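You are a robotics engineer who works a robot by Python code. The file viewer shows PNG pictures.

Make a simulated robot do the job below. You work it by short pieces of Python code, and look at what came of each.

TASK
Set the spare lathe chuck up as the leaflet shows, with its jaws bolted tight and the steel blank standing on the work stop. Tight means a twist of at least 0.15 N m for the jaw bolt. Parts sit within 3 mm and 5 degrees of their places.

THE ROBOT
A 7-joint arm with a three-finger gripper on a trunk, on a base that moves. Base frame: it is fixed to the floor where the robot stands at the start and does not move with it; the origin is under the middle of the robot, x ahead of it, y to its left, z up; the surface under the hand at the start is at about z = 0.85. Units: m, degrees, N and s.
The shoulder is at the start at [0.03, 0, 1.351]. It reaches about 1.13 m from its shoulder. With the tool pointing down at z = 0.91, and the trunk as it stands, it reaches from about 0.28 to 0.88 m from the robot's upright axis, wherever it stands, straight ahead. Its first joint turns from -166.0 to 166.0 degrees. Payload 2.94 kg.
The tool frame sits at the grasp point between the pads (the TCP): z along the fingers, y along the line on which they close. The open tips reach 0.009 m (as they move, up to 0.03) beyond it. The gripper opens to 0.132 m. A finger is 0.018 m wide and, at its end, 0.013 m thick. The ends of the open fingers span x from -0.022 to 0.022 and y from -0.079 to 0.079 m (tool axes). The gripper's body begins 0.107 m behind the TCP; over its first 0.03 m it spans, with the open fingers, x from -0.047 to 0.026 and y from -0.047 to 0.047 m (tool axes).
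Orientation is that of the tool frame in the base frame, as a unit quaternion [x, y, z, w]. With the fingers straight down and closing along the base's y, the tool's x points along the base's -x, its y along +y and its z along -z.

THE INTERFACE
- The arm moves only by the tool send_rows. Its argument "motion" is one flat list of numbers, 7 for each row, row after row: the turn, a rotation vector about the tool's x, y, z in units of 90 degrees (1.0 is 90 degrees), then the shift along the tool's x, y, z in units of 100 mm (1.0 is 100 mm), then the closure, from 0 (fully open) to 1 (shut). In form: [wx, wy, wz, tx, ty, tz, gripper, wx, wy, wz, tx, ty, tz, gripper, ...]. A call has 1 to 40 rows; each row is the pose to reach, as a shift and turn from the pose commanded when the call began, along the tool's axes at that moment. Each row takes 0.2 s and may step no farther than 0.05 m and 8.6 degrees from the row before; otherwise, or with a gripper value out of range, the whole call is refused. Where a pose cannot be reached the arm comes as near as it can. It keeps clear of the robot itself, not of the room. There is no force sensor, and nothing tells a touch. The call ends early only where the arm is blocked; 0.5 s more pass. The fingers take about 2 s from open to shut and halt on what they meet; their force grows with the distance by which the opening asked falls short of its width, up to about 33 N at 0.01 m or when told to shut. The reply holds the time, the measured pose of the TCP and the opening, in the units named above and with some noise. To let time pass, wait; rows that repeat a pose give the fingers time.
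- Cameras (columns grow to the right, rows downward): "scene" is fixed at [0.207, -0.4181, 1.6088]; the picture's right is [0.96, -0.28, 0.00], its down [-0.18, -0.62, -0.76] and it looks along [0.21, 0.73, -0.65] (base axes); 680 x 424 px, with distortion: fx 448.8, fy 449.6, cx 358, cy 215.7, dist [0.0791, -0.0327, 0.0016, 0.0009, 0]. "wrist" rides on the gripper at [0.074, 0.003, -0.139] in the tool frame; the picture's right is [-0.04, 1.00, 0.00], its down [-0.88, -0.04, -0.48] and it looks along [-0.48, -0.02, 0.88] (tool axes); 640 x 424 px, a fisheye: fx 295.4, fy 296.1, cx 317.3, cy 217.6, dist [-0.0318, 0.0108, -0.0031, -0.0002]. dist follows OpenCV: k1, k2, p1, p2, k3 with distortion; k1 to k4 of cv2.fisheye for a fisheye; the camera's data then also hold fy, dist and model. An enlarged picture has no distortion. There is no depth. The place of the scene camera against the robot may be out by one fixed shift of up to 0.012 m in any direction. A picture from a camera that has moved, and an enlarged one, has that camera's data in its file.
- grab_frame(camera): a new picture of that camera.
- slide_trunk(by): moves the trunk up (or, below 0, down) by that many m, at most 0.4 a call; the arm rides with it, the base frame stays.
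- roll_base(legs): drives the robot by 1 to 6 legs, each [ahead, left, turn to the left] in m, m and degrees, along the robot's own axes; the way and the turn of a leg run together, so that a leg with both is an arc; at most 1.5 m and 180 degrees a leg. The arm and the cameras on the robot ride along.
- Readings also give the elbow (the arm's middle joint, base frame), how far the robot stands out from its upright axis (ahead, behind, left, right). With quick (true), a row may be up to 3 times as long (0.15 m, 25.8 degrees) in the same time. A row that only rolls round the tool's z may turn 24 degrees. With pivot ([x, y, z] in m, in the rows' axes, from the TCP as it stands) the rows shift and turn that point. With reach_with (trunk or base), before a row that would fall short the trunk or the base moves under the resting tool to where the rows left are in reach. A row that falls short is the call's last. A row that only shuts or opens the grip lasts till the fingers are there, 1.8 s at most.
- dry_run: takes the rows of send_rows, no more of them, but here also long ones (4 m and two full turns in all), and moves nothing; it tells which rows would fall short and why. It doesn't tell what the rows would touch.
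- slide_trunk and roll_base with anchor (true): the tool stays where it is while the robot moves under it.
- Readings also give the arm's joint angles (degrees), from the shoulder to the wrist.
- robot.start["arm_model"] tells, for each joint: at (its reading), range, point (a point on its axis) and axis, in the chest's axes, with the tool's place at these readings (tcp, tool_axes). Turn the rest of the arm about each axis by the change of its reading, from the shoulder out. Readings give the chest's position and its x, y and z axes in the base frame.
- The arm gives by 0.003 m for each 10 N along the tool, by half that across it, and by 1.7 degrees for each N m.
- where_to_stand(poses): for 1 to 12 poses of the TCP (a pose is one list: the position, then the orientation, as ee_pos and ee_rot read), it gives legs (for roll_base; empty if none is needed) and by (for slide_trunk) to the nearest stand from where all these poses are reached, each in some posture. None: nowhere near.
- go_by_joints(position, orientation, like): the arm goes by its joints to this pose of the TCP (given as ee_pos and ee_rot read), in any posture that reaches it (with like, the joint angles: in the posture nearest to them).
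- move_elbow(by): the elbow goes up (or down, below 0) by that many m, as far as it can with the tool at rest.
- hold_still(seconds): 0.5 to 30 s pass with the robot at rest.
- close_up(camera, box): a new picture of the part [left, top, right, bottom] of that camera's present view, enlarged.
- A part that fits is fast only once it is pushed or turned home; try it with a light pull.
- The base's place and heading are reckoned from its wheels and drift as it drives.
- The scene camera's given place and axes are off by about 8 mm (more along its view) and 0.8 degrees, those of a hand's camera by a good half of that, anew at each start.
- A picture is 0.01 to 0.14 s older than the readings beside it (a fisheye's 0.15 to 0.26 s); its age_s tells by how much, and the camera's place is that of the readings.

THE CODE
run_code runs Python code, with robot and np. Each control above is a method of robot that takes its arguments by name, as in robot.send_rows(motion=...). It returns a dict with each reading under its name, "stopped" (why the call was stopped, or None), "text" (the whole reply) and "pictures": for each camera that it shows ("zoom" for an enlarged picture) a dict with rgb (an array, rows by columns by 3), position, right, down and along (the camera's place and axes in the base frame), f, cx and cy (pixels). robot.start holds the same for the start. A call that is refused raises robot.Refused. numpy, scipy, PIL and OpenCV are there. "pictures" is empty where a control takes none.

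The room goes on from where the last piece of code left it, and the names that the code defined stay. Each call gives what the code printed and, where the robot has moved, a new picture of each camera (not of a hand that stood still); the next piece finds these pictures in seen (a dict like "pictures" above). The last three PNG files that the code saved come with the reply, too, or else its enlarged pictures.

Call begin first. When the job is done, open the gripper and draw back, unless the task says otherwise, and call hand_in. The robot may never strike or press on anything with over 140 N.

Request:
begin()

```text
The code runs in /workdir/runs/start0.
clock: 0.0
ee_pos: [0.536, -0.0612, 1.1428]
ee_rot: [-0.001, 1.0, 0.0, -0.001]
grip_width: 0.1321
joint angles: [7.1, 9.4, 31.8, 100.4, 0.0, 38.2, -7.1]
elbow: [0.2432, -0.0298, 1.7138]
trunk travel left (down, up): [-0.415, 0.125]
robot x, y, heading: [0.0051, 0.0011, -0.3]
stands out: [0.593, 0.27, 0.299, 0.27]
chest position: [0.0058, 0.0014, 1.35]
chest axes: [[1.0, 0.0, -0.0043], [0.0, 1.0, -0.0005], [0.0043, 0.0005, 1.0]]
at 0 s; pictures: scene, wrist
```

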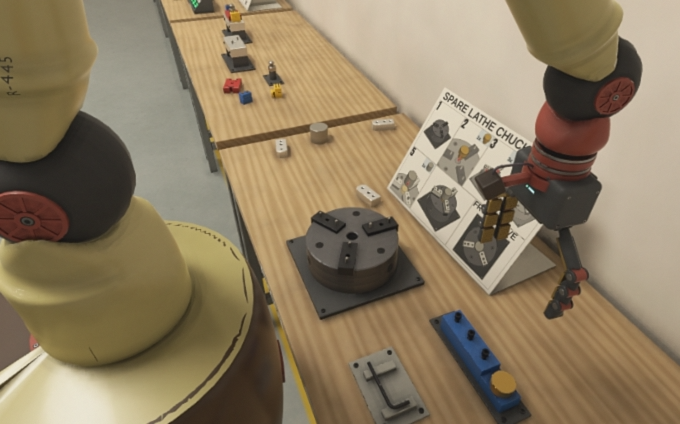

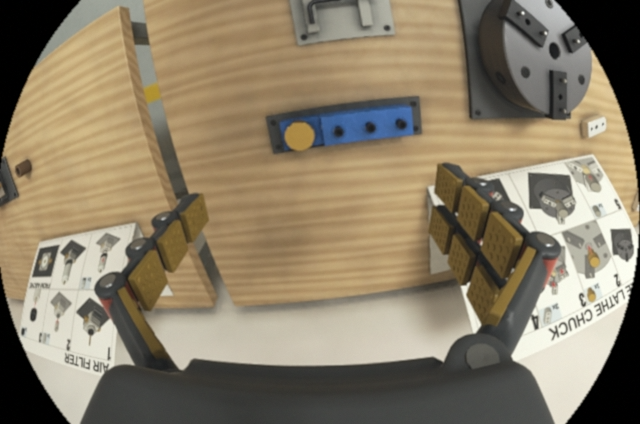

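```python
from PIL import Image
print(robot.start.keys())
print(robot.start['arm_model'])
r=robot.close_up(camera='scene',box=[380,80,560,300])
Image.fromarray(r['pictures']['zoom']['rgb']).save('a.png')
print({k:v for k,v in r['pictures']['zoom'].items() if k!='rgb'}, r['pictures']['zoom']['rgb'].shape)
r=robot.close_up(camera='scene',box=[260,110,440,330])
Image.fromarray(r['pictures']['zoom']['rgb']).save('b.png')
r=robot.close_up(camera='scene',box=[340,290,540,424])
Image.fromarray(r['pictures']['zoom']['rgb']).save('c.png')
print(r['text'])
```

```text
dict_keys(['stopped', 'text', 'clock', 'ee_pos', 'ee_rot', 'grip_width', 'joint angles', 'elbow', 'trunk travel left (down, up)', 'robot x, y, heading', 'stands out', 'chest position', 'chest axes', 'pictures', 'arm_model'])
{'at': [7.05, 9.43, 31.79, 100.44, 0.03, 38.16, -7.07], 'range': [[-164.0, 164.0], [-84.0, 118.0], [-26.0, 95.0], [2.0, 147.0], [-164.0, 164.0], [-115.0, 115.0], [-172.0, 172.0]], 'point': [[0.025, -0.0006, -0.1768], [0.0242, -0.0007, 0.0012], [0.0596, -0.0053, 0.2219], [0.2363, -0.0273, 0.3634], [0.3503, -0.0413, 0.2861], [0.5241, -0.0626, 0.0667], [0.5246, -0.0626, -0.0033]], 'axis': [[0.0043, 0.0005, -1.0], [0.1228, 0.9924, 0.001], [0.1228, 0.9924, 0.001], [0.1228, 0.9924, 0.001], [0.619, -0.0757, -0.7817], [0.1231, 0.9924, 0.0013], [0.0074, 0.0004, -1.0]], 'slides': [False, False, False, False, False, False, False], 'tcp': [0.5261, -0.0625, -0.2013], 'tool_axes': [[-1.0, 0.0001, -0.0074], [0.0001, 1.0, 0.0004], [0.0074, 0.0004, -1.0]]}
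{'position': array([ 0.207 , -0.4181,  1.6088]), 'right': array([ 0.9597, -0.2809,  0.    ]), 'down': array([-0.1823, -0.6229, -0.7607]), 'along': array([ 0.2137,  0.7301, -0.6491]), 'f': 869.6, 'cx': 126.0, 'cy': 260.9, 'age_s': 0.12} (423, 680, 3)
3.22 times; it has an f, cx and cy of its own
at 0 s; pictures: a.png, b.png, c.png
```

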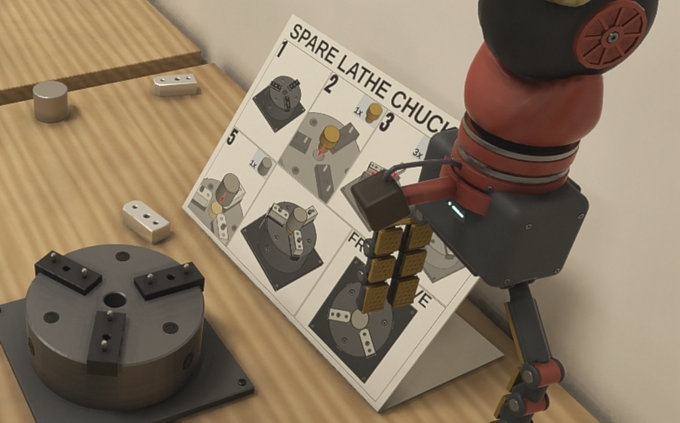

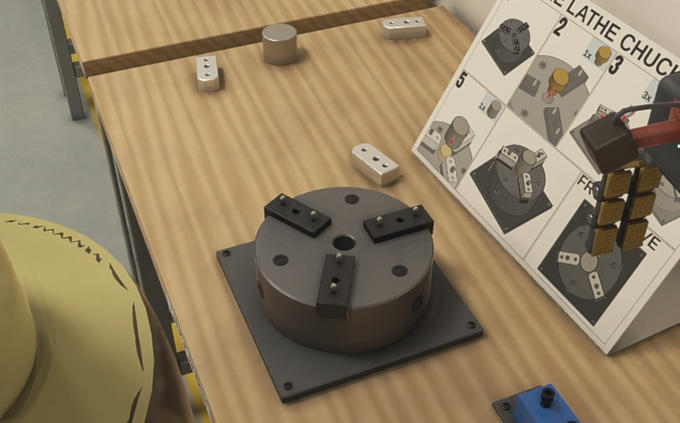

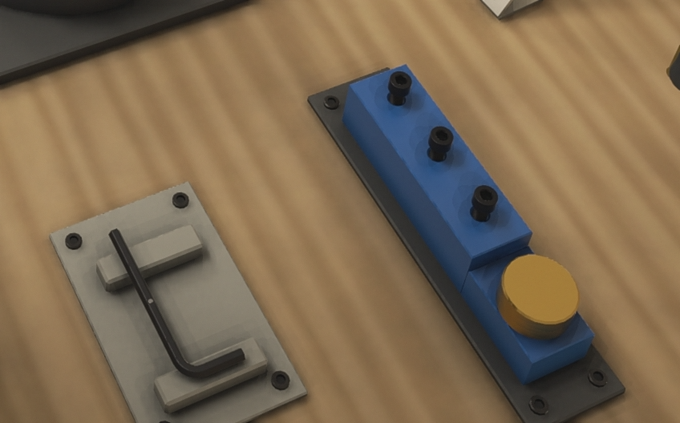

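```python
import cv2, time
from scipy.spatial.transform import Rotation as Ro, Slerp
np.set_printoptions(precision=4,suppress=True,linewidth=150)
class S: pass
S.p=np.array(robot.start['ee_pos']); S.R=Ro.from_quat(robot.start['ee_rot']); S.g=0.0; S.last=robot.start
R0=Ro.from_quat([0,1,0,0])
def Rz(a): return Ro.from_euler('z',a,degrees=True)
def down(yaw=0): return Rz(yaw)*R0
def rows_for(poses,p0=None,Rr=None):
    p0=S.p if p0 is None else p0; Rr=S.R if Rr is None else Rr
    m=[]
    for p,R,g in poses:
        w=(Rr.inv()*R).as_rotvec(degrees=True)/90
        t=Rr.inv().apply(np.array(p)-p0)*10
        m+= [float(x) for x in list(w)+list(t)+[g]]
    return m
def show(r):
    print('t',r['clock'],'pos',r['ee_pos'],'rot',r['ee_rot'],'w',r['grip_width'],'stop',r['stopped'],'J',r['joint angles'])
def send(poses,verbose=False,**k):
    r=robot.send_rows(motion=rows_for(poses),**k)
    S.last=r
    if r['stopped']:
        print('STOPPED',r['text'])
        S.p=np.array(r['ee_pos']); S.R=Ro.from_quat(r['ee_rot']); S.g=poses[-1][2]
    else:
        S.p=np.array(poses[-1][0],float); S.R=poses[-1][1]; S.g=poses[-1][2]
    if verbose: show(r)
    return r
def interp(p,R=None,g=None,step=0.04,ang=7.5,p0=None,Rr=None):
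    p0=S.p if p0 is None else p0; Rr=S.R if Rr is None else Rr
    R=Rr if R is None else R; g=S.g if g is None else g
    p=np.array(p,float)
    rv=(Rr.inv()*R).as_rotvec()
    n=int(max(1,np.ceil(np.linalg.norm(p-p0)/step),np.ceil(np.degrees(np.linalg.norm(rv))/ang)))
    return [(p0+(p-p0)*i/n,Rr*Ro.from_rotvec(rv*i/n),g) for i in range(1,n+1)]
def move(p=None,R=None,g=None,step=0.04,ang=7.5,verbose=True,**k):
    p=S.p if p is None else p
    ps=interp(p,R,g,step,ang)
    for i in range(0,len(ps),40):
        r=send(ps[i:i+40],**k)
        if r['stopped']: break
    if verbose: show(r)
    return r
def save(pic,name):
    Image.fromarray(pic['rgb']).save(name)
def zoom(cam,box,name=None):
    r=robot.close_up(camera=cam,box=[int(b) for b in box]); pic=r['pictures']['zoom']
    if name: save(pic,name)
    return pic
def grab(cam):
    return robot.grab_frame(camera=cam)['pictures'][cam]
r=move([0.50,0.12,1.20],down(0)*Ro.from_euler('y',-15,degrees=True))
print(r['text']); print(r['pictures'].keys())
```

```text
t 2.3 pos [0.4966, 0.1198, 1.202] rot [0.0, 0.991, 0.001, 0.131] w 0.1321 stop None J [-16.6, -6.9, 34.1, 112.8, -9.7, 25.6, 24.8]
clock: 2.3
ee_pos: [0.4966, 0.1198, 1.202]
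ee_rot: [0.0, 0.991, 0.001, 0.131]
grip_width: 0.1321
joint angles: [-16.6, -6.9, 34.1, 112.8, -9.7, 25.6, 24.8]
elbow: [0.1371, 0.0319, 1.7507]
joints allow a turn about the tool's z of: [140.0, -200.0]
trunk travel left (down, up): [-0.415, 0.125]
robot x, y, heading: [0.0051, 0.0011, -0.3]
stands out: [0.52, 0.27, 0.301, 0.27]
chest position: [0.0043, 0.0015, 1.3503]
chest axes: [[1.0, 0.0, -0.0031], [-0.0001, 1.0, -0.0017], [0.0031, 0.0017, 1.0]]
dict_keys([])
at 2 s; pictures: scene, wrist
```

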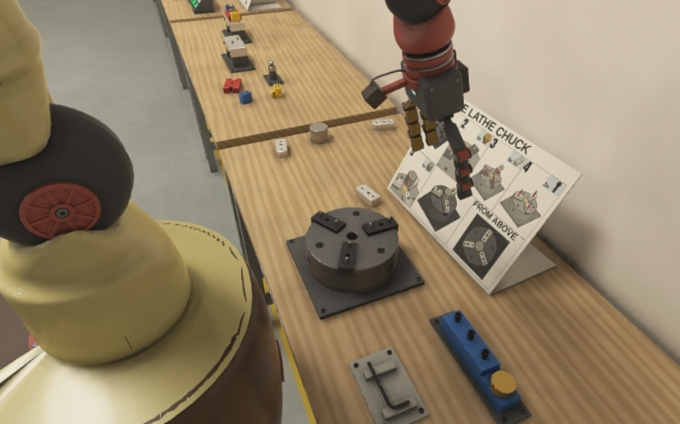

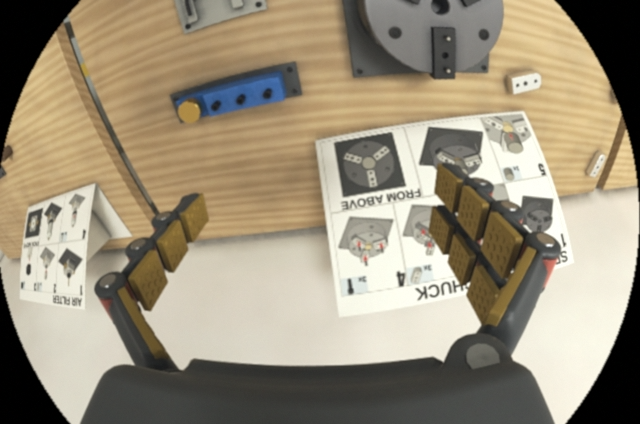

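```python
r=move([0.56,0.245,1.13],down(0)*Ro.from_euler('y',-15,degrees=True))
pic=zoom('scene',[400,100,590,300],'a.png')
pic=zoom('wrist',[190,100,450,340]); Image.fromarray(pic['rgb'][::-1,::-1]).save('b.png')
```

```text
t 4.3 pos [0.559, 0.2459, 1.1318] rot [0.0, 0.992, 0.0, 0.13] w 0.1321 stop None J [-27.9, 9.9, 36.6, 95.9, -16.7, 24.9, 42.4]
at 4 s; pictures: scene, wrist, a.png, b.png
```

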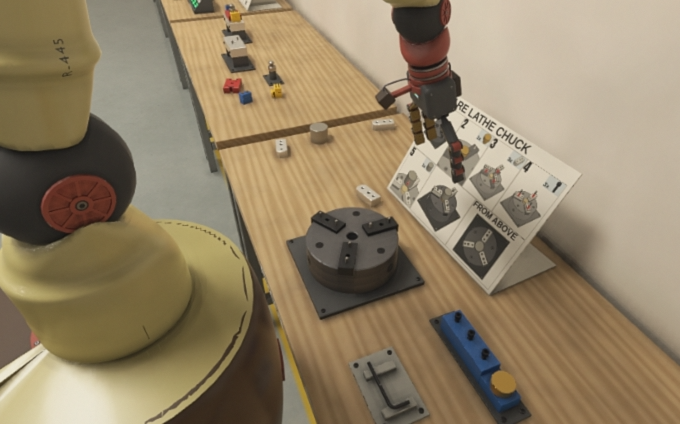

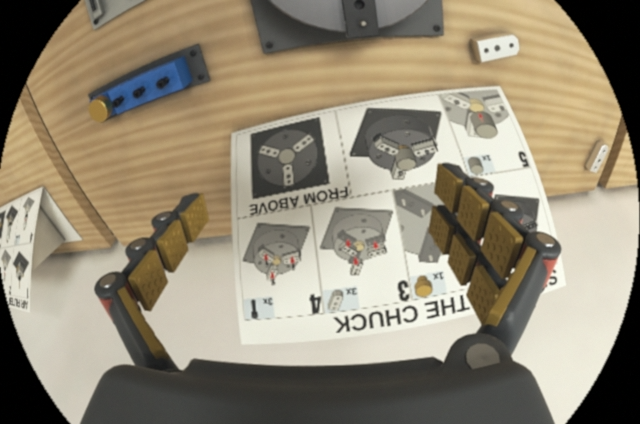

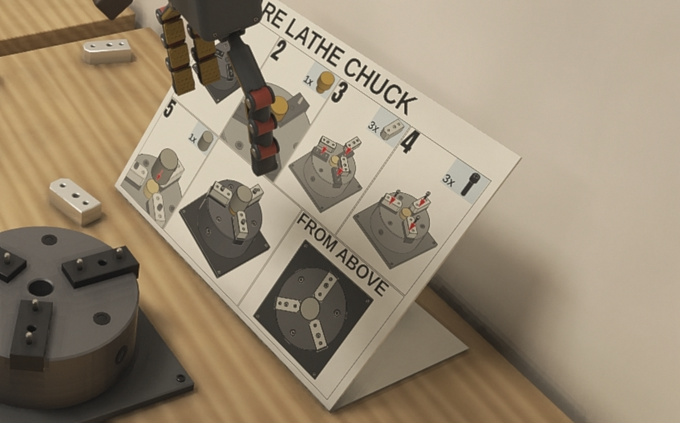

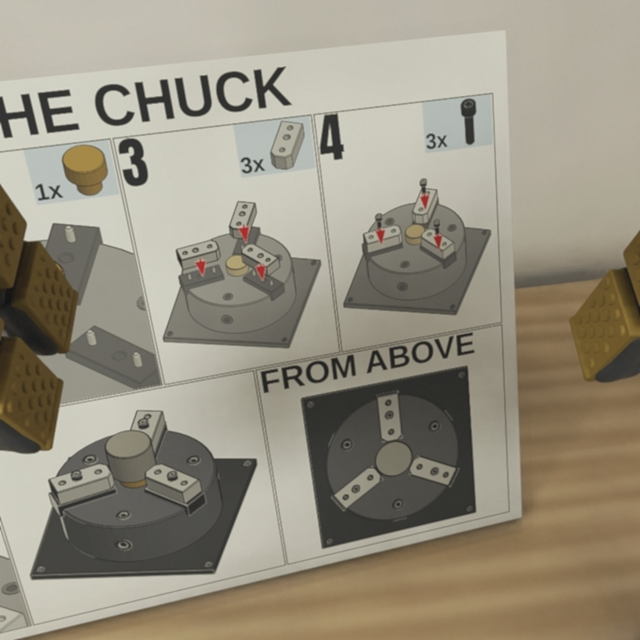

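```python
def zflip(box,name):
    pic=zoom('wrist',box); Image.fromarray(pic['rgb'][::-1,::-1]).save(name); return pic
zflip([305,205,415,315],'a.png')
zflip([235,110,345,220],'b.png')
zflip([340,90,450,200],'c.png')
```

```text
at 4 s; pictures: a.png, b.png, c.png
```

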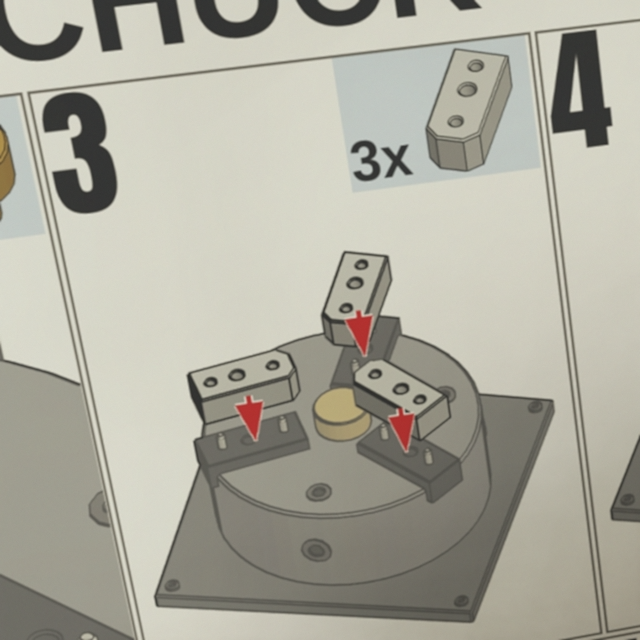

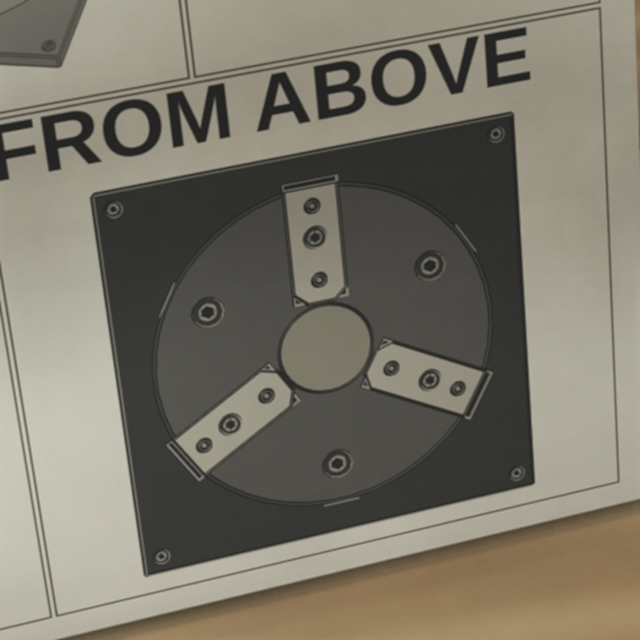

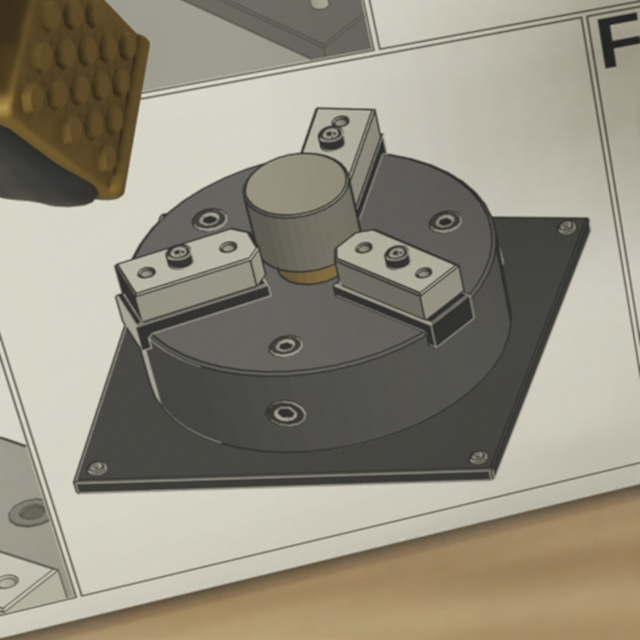

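```python
r=move([0.58,0.37,1.12],down(0)*Ro.from_euler('y',-15,degrees=True))
zflip([200,80,460,340],'a.png')
zflip([260,190,400,330],'b.png')
zflip([310,85,430,205],'c.png')
```

```text
t 6.2 pos [0.5792, 0.3717, 1.1216] rot [0.0, 0.991, -0.001, 0.13] w 0.1321 stop None J [-37.6, 20.9, 33.5, 82.5, -17.4, 32.0, 51.6]
at 6 s; pictures: scene, wrist, a.png, b.png, c.png
```

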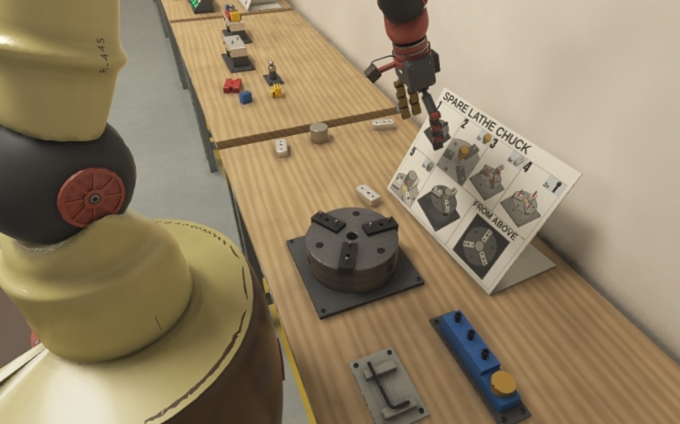

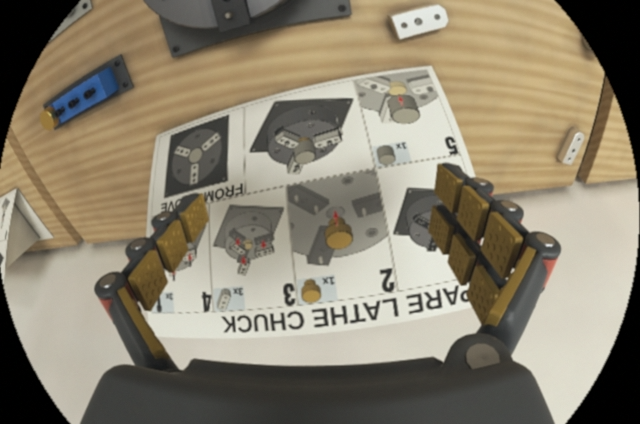

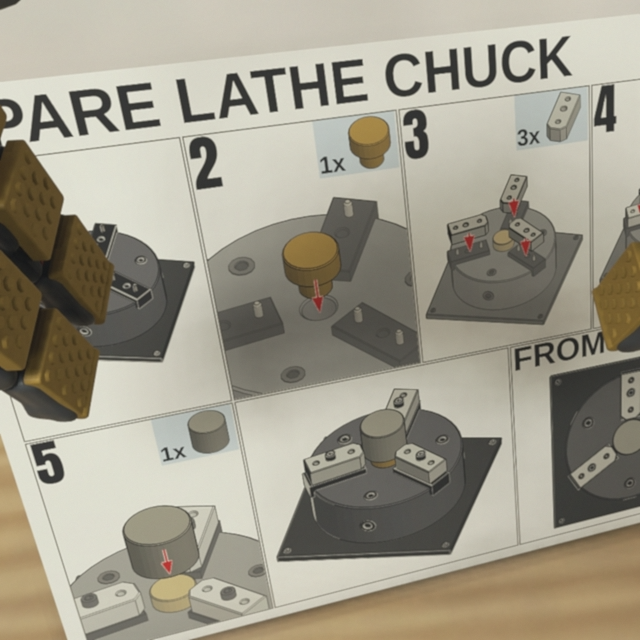

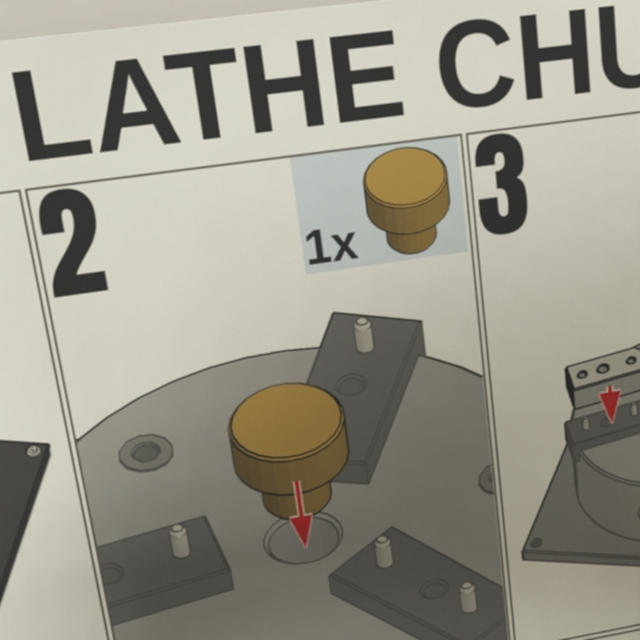

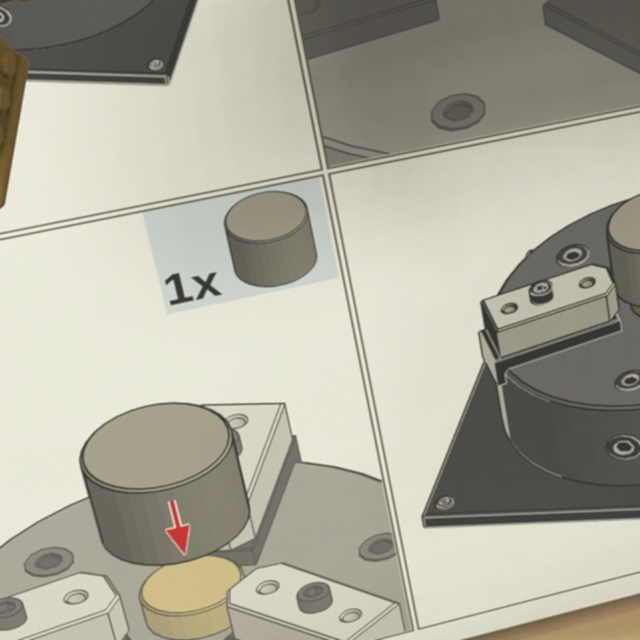

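```python
r=move([0.42,0.29,1.06],down(0))
pic=grab('wrist'); print({k:v for k,v in pic.items() if k!='rgb'})
pic=zoom('wrist',[200,40,440,280],'a.png'); print({k:v for k,v in pic.items() if k!='rgb'})
P=[];Q=[]
for i in range(8):
    r=robot.grab_frame(camera='wrist'); 
    print(r['text'] if i==0 else '', r['pictures']['wrist']['position'], r['pictures']['wrist']['along'], r.get('ee_pos'))
```

```text
t 8.3 pos [0.4197, 0.2896, 1.063] rot [-0.001, 1.0, -0.003, 0.0] w 0.1321 stop None J [-36.7, 11.7, 39.7, 100.1, -0.4, 28.3, 36.9]
{'position': array([0.3433, 0.2926, 1.2024]), 'right': array([ 0.0416,  0.9992, -0.0042]), 'down': array([ 0.8783, -0.0345,  0.4768]), 'along': array([ 0.4763, -0.0236, -0.879 ]), 'f': 295.4, 'cx': 317.3, 'cy': 217.6, 'fy': 296.1, 'dist': array([-0.0318,  0.0108, -0.0031, -0.0002]), 'model': 'fisheye', 'age_s': 0.191}
{'position': array([0.3433, 0.2926, 1.2024]), 'right': array([ 0.0416,  0.9992, -0.0042]), 'down': array([ 0.8783, -0.0345,  0.4768]), 'along': array([ 0.4763, -0.0236, -0.879 ]), 'f': 631.1, 'cx': 311.5, 'cy': 484.7, 'age_s': 0.191}
taken [0.3433 0.2926 1.2024] [ 0.4763 -0.0236 -0.879 ] None
 [0.3433 0.2926 1.2024] [ 0.4763 -0.0236 -0.879 ] None
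 [0.3433 0.2926 1.2024] [ 0.4763 -0.0236 -0.879 ] None
 [0.3433 0.2926 1.2024] [ 0.4763 -0.0236 -0.879 ] None
 [0.3433 0.2926 1.2024] [ 0.4763 -0.0236 -0.879 ] None
 [0.3433 0.2926 1.2024] [ 0.4763 -0.0236 -0.879 ] None
 [0.3433 0.2926 1.2024] [ 0.4763 -0.0236 -0.879 ] None
 [0.3433 0.2926 1.2024] [ 0.4763 -0.0236 -0.879 ] None
at 8 s; pictures: scene, wrist, a.png
```

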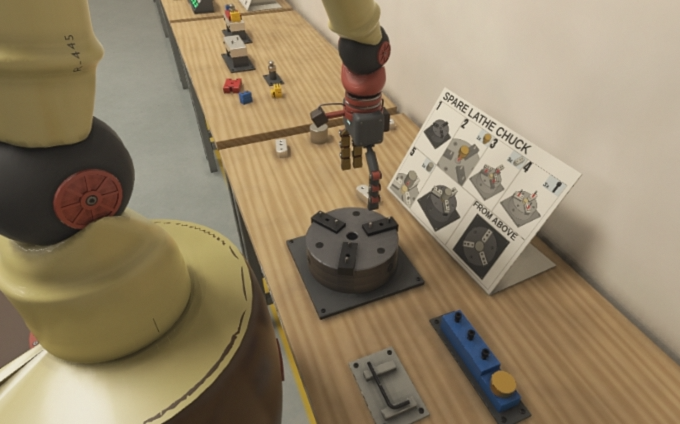

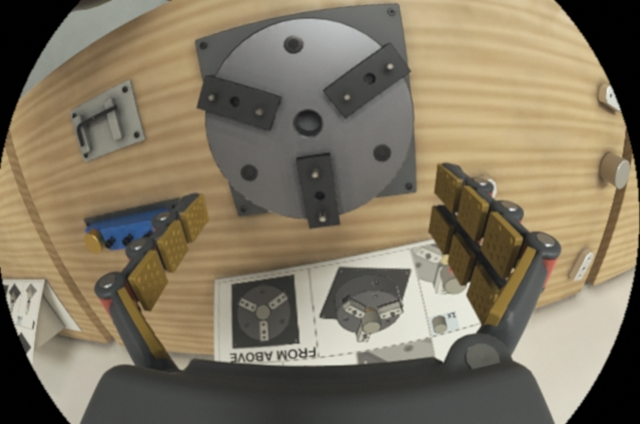

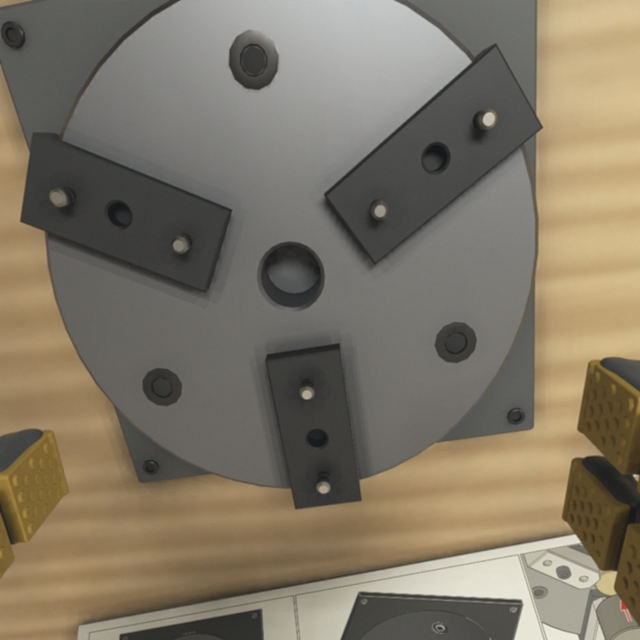

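```python
for i in range(8):
    r=robot.hold_still(seconds=0.5)
    pic=grab('wrist')
    print(r['ee_pos'],r['ee_rot'],r['grip_width'],r['joint angles'],pic['position'],pic['right'],pic['along'])
print(r['text'])
print(S.p,S.R.as_quat())
```

```text
[0.419, 0.2917, 1.0629] [-0.001, 1.0, -0.003, 0.0] 0.1321 [-36.8, 11.7, 39.6, 100.1, -0.4, 28.4, 37.0] [0.3449 0.2956 1.2028] [ 0.042   0.9992 -0.0041] [ 0.4773 -0.0237 -0.8785]
[0.4191, 0.2917, 1.0629] [-0.001, 1.0, -0.003, 0.0] 0.1321 [-36.8, 11.7, 39.6, 100.1, -0.4, 28.4, 37.0] [0.345  0.2956 1.2028] [ 0.042   0.9992 -0.0041] [ 0.4773 -0.0237 -0.8785]
[0.419, 0.2917, 1.0629] [-0.001, 1.0, -0.003, 0.0] 0.1321 [-36.8, 11.7, 39.6, 100.1, -0.4, 28.4, 37.0] [0.345  0.2956 1.2028] [ 0.042   0.9992 -0.0041] [ 0.4773 -0.0237 -0.8785]
[0.419, 0.2917, 1.0629] [-0.001, 1.0, -0.003, 0.0] 0.1321 [-36.8, 11.7, 39.6, 100.1, -0.4, 28.4, 37.0] [0.345  0.2955 1.2028] [ 0.0421  0.9992 -0.0041] [ 0.4773 -0.0237 -0.8785]
[0.419, 0.2917, 1.0629] [-0.001, 1.0, -0.003, 0.0] 0.1321 [-36.8, 11.7, 39.6, 100.1, -0.4, 28.4, 37.0] [0.345  0.2955 1.2028] [ 0.0421  0.9992 -0.0041] [ 0.4773 -0.0237 -0.8785]
[0.419, 0.2917, 1.0629] [-0.001, 1.0, -0.003, 0.0] 0.1321 [-36.8, 11.7, 39.6, 100.1, -0.4, 28.4, 37.0] [0.345  0.2955 1.2028] [ 0.0421  0.9991 -0.0041] [ 0.4773 -0.0237 -0.8785]
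[0.419, 0.2917, 1.0629] [-0.001, 1.0, -0.003, 0.0] 0.1321 [-36.8, 11.7, 39.6, 100.1, -0.4, 28.4, 37.0] [0.345  0.2955 1.2028] [ 0.0421  0.9992 -0.0041] [ 0.4773 -0.0237 -0.8784]
[0.419, 0.2917, 1.0629] [-0.001, 1.0, -0.003, 0.0] 0.1321 [-36.8, 11.7, 39.6, 100.1, -0.4, 28.4, 37.0] [0.345  0.2955 1.2028] [ 0.042   0.9992 -0.0041] [ 0.4773 -0.0237 -0.8785]
clock: 12.4
ee_pos: [0.419, 0.2917, 1.0629]
ee_rot: [-0.001, 1.0, -0.003, 0.0]
grip_width: 0.1321
joint angles: [-36.8, 11.7, 39.6, 100.1, -0.4, 28.4, 37.0]
elbow: [0.2254, 0.1479, 1.6748]
trunk travel left (down, up): [-0.415, 0.125]
robot x, y, heading: [0.0051, 0.0011, -0.3]
stands out: [0.485, 0.27, 0.379, 0.27]
chest position: [0.0043, 0.0036, 1.3502]
chest axes: [[1.0, 0.0, -0.0036], [0.0, 1.0, -0.0033], [0.0036, 0.0033, 1.0]]
[0.42 0.29 1.06] [0. 1. 0. 0.]
at 12 s; pictures: scene, wrist
```

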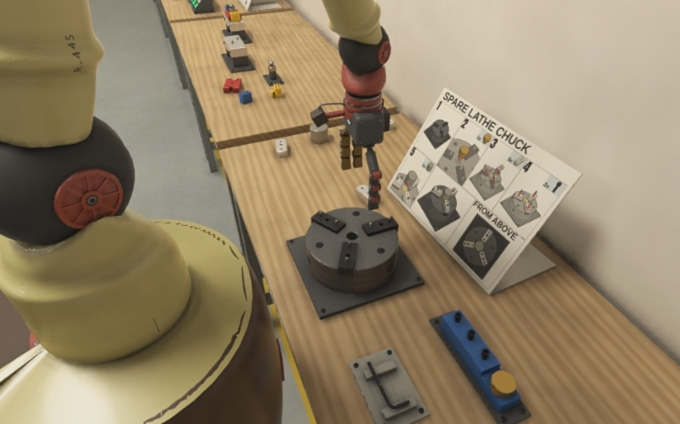

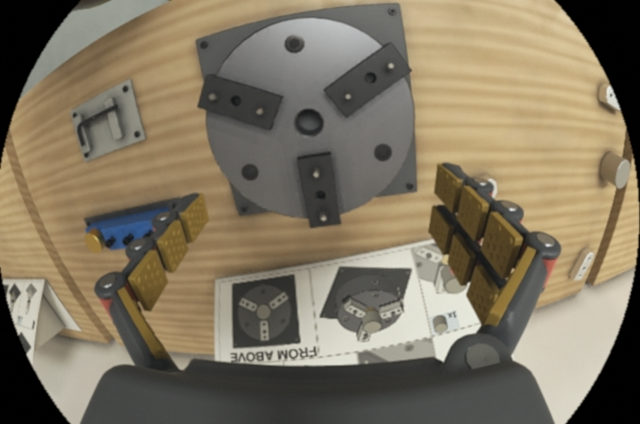

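```python
def camR(pic): 
    M=np.array([pic['right'],pic['down'],pic['along']]).T
    return Ro.from_matrix(M)
def settle(t=1.0):
    r=robot.hold_still(seconds=t); S.last=r; return r
def proj_nom(pic,P):
    c=camR(pic).inv().apply(np.atleast_2d(P)-pic['position'])
    return proj_c(pic,c)
def proj_c(pic,c):
    c=np.atleast_2d(c)
    if pic.get('model')=='fisheye':
        rr=np.hypot(c[:,0],c[:,1]); th=np.arctan2(rr,c[:,2]); k=pic['dist']
        td=th*(1+k[0]*th**2+k[1]*th**4+k[2]*th**6+k[3]*th**8)
        s=td/np.maximum(rr,1e-12)
        return np.c_[pic['f']*c[:,0]*s+pic['cx'],pic['fy']*c[:,1]*s+pic['cy']]
    x=c[:,0]/c[:,2]; y=c[:,1]/c[:,2]
    if 'dist' in pic:
        k1,k2,p1,p2,k3=pic['dist']; r2=x*x+y*y; q=1+k1*r2+k2*r2**2+k3*r2**3
        x,y=x*q+2*p1*x*y+p2*(r2+2*x*x), y*q+p1*(r2+2*y*y)+2*p2*x*y
    return np.c_[pic['f']*x+pic['cx'],pic.get('fy',pic['f'])*y+pic['cy']]
views=[]
def snap(P,half=120,name=None,t=1.0):
    r=settle(t); full=grab('wrist')
    u,v=proj_nom(full,P)[0]
    u=np.clip(u,half,640-half); v=np.clip(v,half,424-half)
    z=zoom('wrist',[u-half,v-half,u+half,v+half],name)
    d=dict(r=r,full=full,z=z,cmd=(S.p.copy(),S.R)); views.append(d); return d
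C=np.array([0.405,0.285,0.92])
snap(C)
for yaw,dx,dy,z in [(-60,0,0,1.02),(-120,0,0,1.02),(0,0,0,1.01),(60,0,0,1.02),(120,0,0,1.02),(180,0,0,1.02)]:
    R=down(yaw); off=R.apply([0.02,0,0])
    move(C*[1,1,0]+[0,0,z]+off,R,verbose=False,ang=8)
    d=snap(C,half=135); show(d['r'])
def sheet(pics,name,cols=3,size=None):
    ims=[p['rgb'] if isinstance(p,dict) else p for p in pics]
    if size: ims=[cv2.resize(i,(size,size),interpolation=cv2.INTER_AREA) for i in ims]
    while len(ims)%cols: ims.append(np.zeros_like(ims[0]))
    Image.fromarray(np.vstack([np.hstack(ims[i:i+cols]) for i in range(0,len(ims),cols)])).save(name)
sheet([v['z'] for v in views[1:]],'a.png')
```

```text
t 16.6 pos [0.3944, 0.3013, 1.0218] rot [0.501, 0.865, 0.0, 0.001] w 0.1321 stop None J [-39.6, 14.3, 42.4, 100.0, -0.3, 23.1, 100.0]
t 19.7 pos [0.4153, 0.3014, 1.0216] rot [0.867, 0.498, -0.002, 0.001] w 0.1321 stop None J [-38.1, 15.9, 41.6, 97.7, 0.0, 24.6, 158.3]
t 24.3 pos [0.3845, 0.284, 1.0128] rot [0.0, 1.0, -0.002, 0.0] w 0.1321 stop None J [-38.7, 13.5, 43.8, 101.7, -0.3, 20.8, 39.2]
t 27.3 pos [0.3943, 0.2671, 1.0209] rot [-0.497, 0.868, 0.0, -0.001] w 0.1321 stop None J [-36.2, 12.2, 43.5, 102.7, 0.0, 21.4, -23.4]
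t 30.7 pos [0.4149, 0.2662, 1.0222] rot [0.865, -0.501, 0.002, -0.001] w 0.1321 stop None J [-34.8, 13.7, 42.7, 100.7, -0.3, 22.4, -84.7]
t 33.7 pos [0.4239, 0.2846, 1.0212] rot [1.0, -0.004, -0.001, 0.001] w 0.1321 stop None J [-35.7, 15.8, 41.5, 98.1, -0.1, 24.4, -143.8]
at 34 s; pictures: scene, wrist, a.png
```

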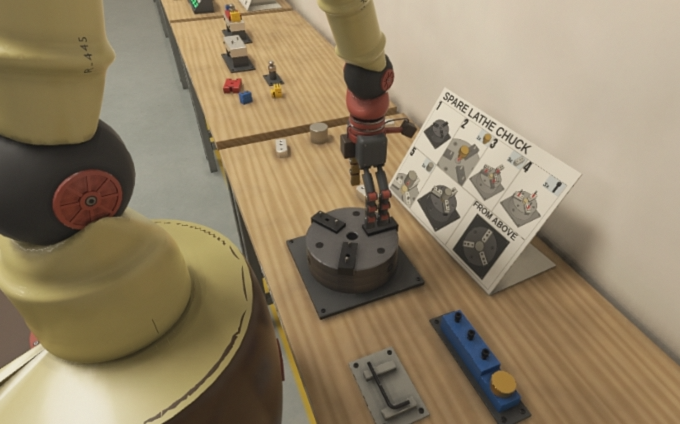

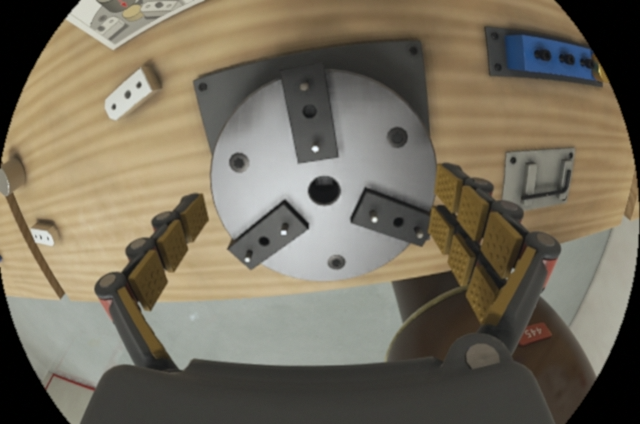

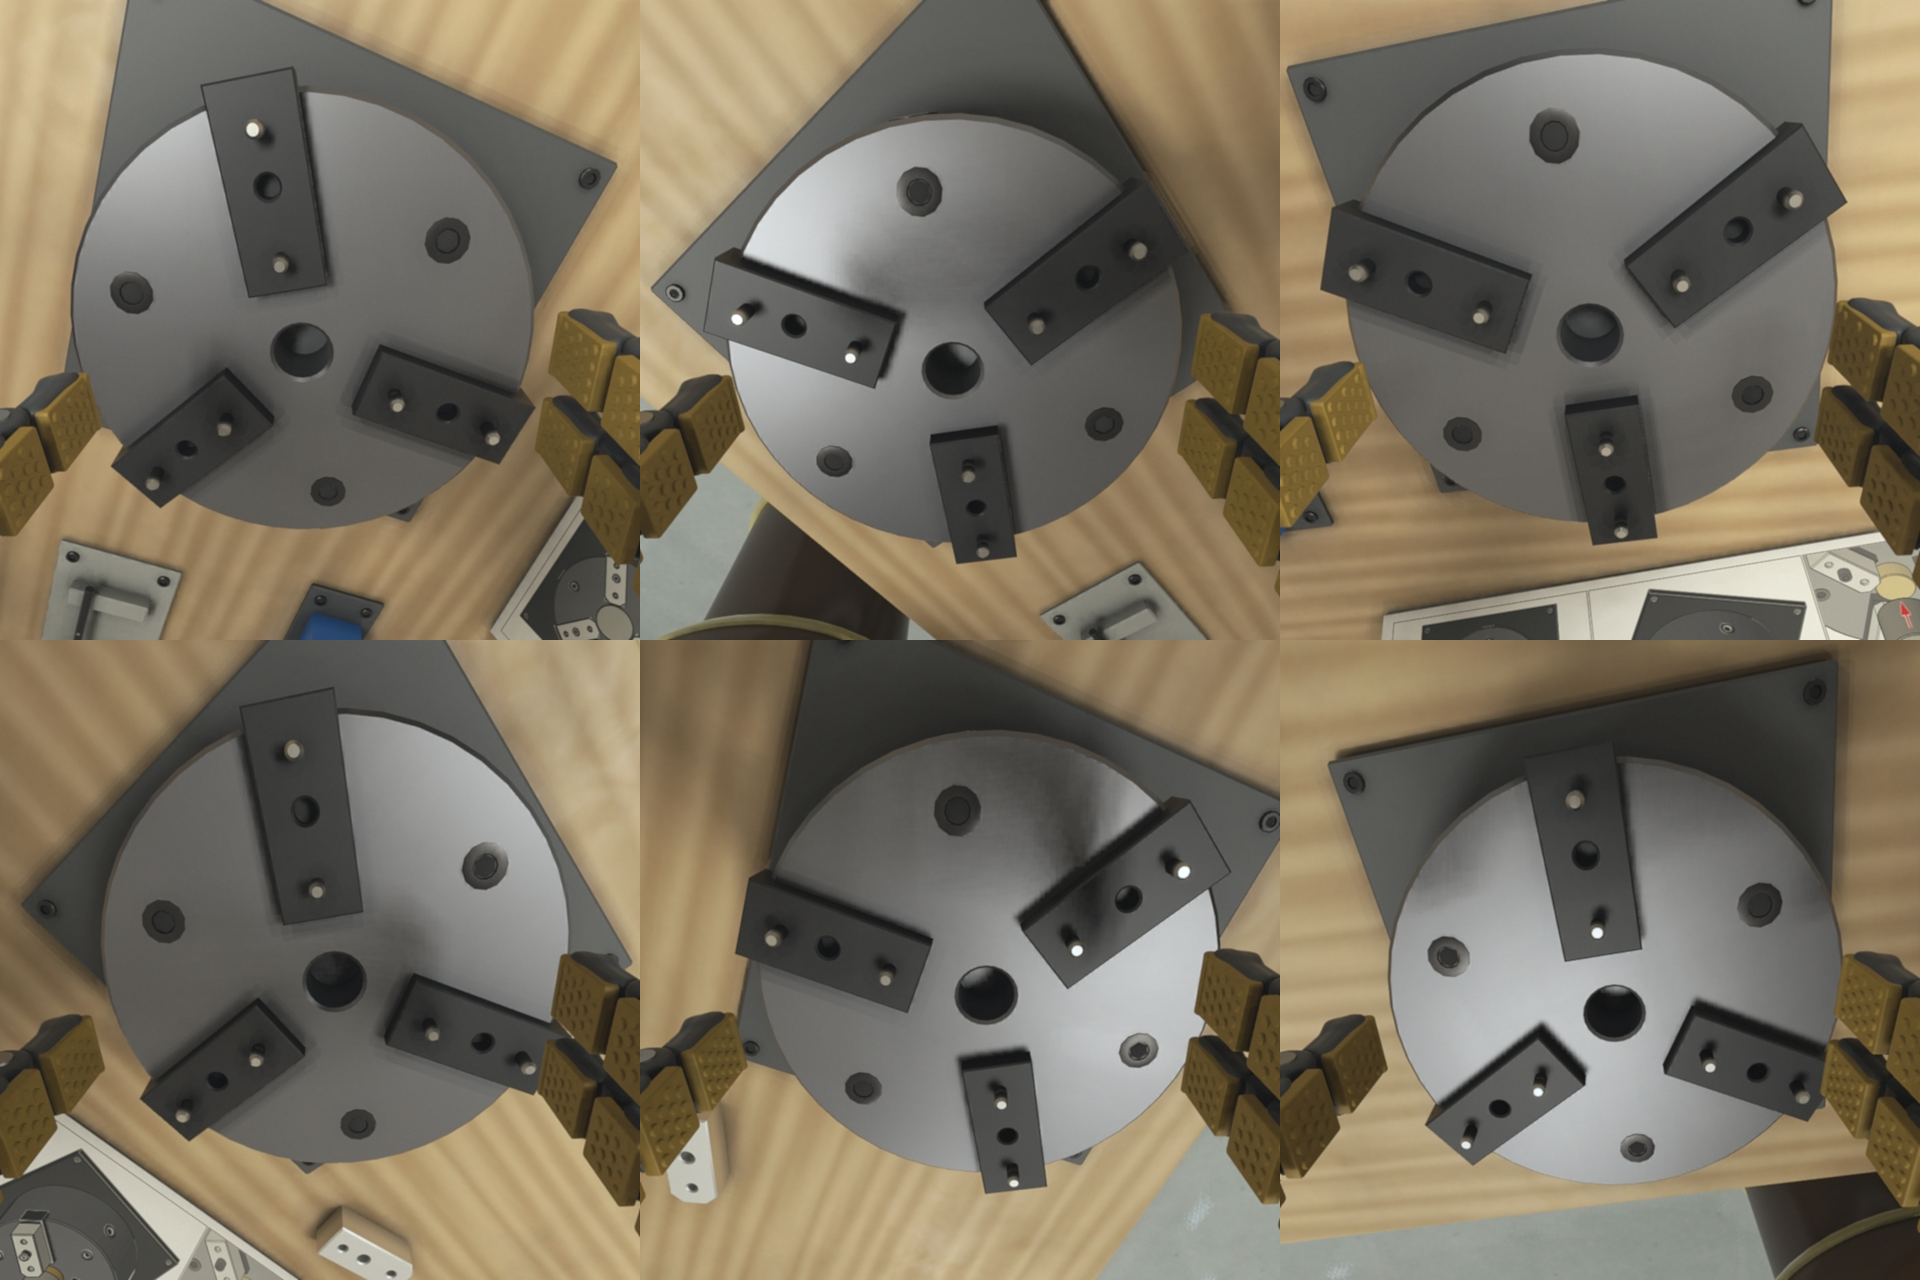

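```python
for yaw,tx,ty,off in [(0,20,0,[0,0.0,0.10]),(0,-20,0,[0,0.0,0.10]),(0,0,22,[0.03,0,0.09]),(0,0,-15,[-0.06,0,0.09]),(0,0,0,[-0.02,0.06,0.12]),(0,0,0,[-0.02,-0.07,0.12])]:
    R=down(yaw)*Ro.from_euler('xy',[tx,ty],degrees=True)
    p=C+np.array(off)
    if tx: p=C+R.apply([0.02,0,-0.11])
    if S.R.apply([1,0,0])[0]>0.5: move(None,down(90),verbose=False,ang=8)
    move(p,R,verbose=False,ang=8)
    d=snap(C,half=135); show(d['r'])
sheet([v['z'] for v in views[7:]],'a.png')
# nominal mount
Ts=[]
for v in views:
    Rt=Ro.from_quat(v['r']['ee_rot']); Ts.append((Rt.inv().apply(v['full']['position']-v['r']['ee_pos']),Rt.inv()*camR(v['full'])))
print(np.array([t[0] for t in Ts]))
Rm=Ro.concatenate([t[1] for t in Ts]).mean(); pm=np.mean([t[0] for t in Ts],0)
print(pm,Rm.as_matrix().T,[round(np.degrees((t[1]*Rm.inv()).magnitude()),3) for t in Ts])
```

```text
t 40.4 pos [0.3844, 0.3222, 1.025] rot [0.0, 0.985, -0.175, 0.001] w 0.1321 stop None J [-49.5, 20.1, 44.9, 85.2, -18.0, 46.5, 63.9]
t 43.1 pos [0.3851, 0.2467, 1.0247] rot [0.0, 0.985, 0.174, 0.001] w 0.1321 stop None J [-23.6, -10.8, 72.6, 94.0, 50.6, 23.8, -23.1]
t 45.4 pos [0.4346, 0.2847, 1.0125] rot [0.002, 0.982, 0.0, -0.19] w 0.1321 stop None J [-29.3, 23.9, 47.8, 75.8, 13.4, 52.5, 19.4]
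t 47.9 pos [0.3443, 0.2847, 1.0122] rot [0.001, 0.992, -0.001, 0.13] w 0.1321 stop None J [-49.2, -12.2, 76.0, 93.2, -41.3, 17.2, 88.4]
t 49.9 pos [0.3844, 0.3441, 1.0426] rot [0.0, 1.0, 0.0, 0.001] w 0.1321 stop None J [-44.2, 5.4, 61.1, 83.0, -0.1, 30.2, 44.4]
t 52.3 pos [0.3826, 0.2155, 1.0425] rot [0.0, 1.0, 0.0, 0.001] w 0.1321 stop None J [-31.2, -4.0, 64.5, 95.1, -0.1, 24.2, 31.4]
[[ 0.074   0.0032 -0.1399]
 [ 0.0747  0.0035 -0.1398]
 [ 0.0735  0.0024 -0.14  ]
 [ 0.0734  0.0033 -0.1397]
 [ 0.073   0.0032 -0.142 ]
 [ 0.072   0.0037 -0.1384]
 [ 0.0734  0.0031 -0.1409]
 [ 0.0744  0.0038 -0.1415]
 [ 0.0758  0.0051 -0.1413]
 [ 0.0751  0.0032 -0.1397]
 [ 0.0737  0.0031 -0.14  ]
 [ 0.0748  0.0032 -0.1402]
 [ 0.0737  0.0022 -0.1406]]
[ 0.074   0.0033 -0.1403] [[-0.0431  0.9991  0.0005]
 [-0.879  -0.0377 -0.4754]
 [-0.475  -0.0209  0.8798]] [np.float64(0.204), np.float64(0.134), np.float64(0.126), np.float64(0.054), np.float64(0.092), np.float64(0.033), np.float64(0.186), np.float64(0.085), np.float64(0.197), np.float64(0.153), np.float64(0.156), np.float64(0.072), np.float64(0.09)]
at 52 s; pictures: scene, wrist, a.png
```

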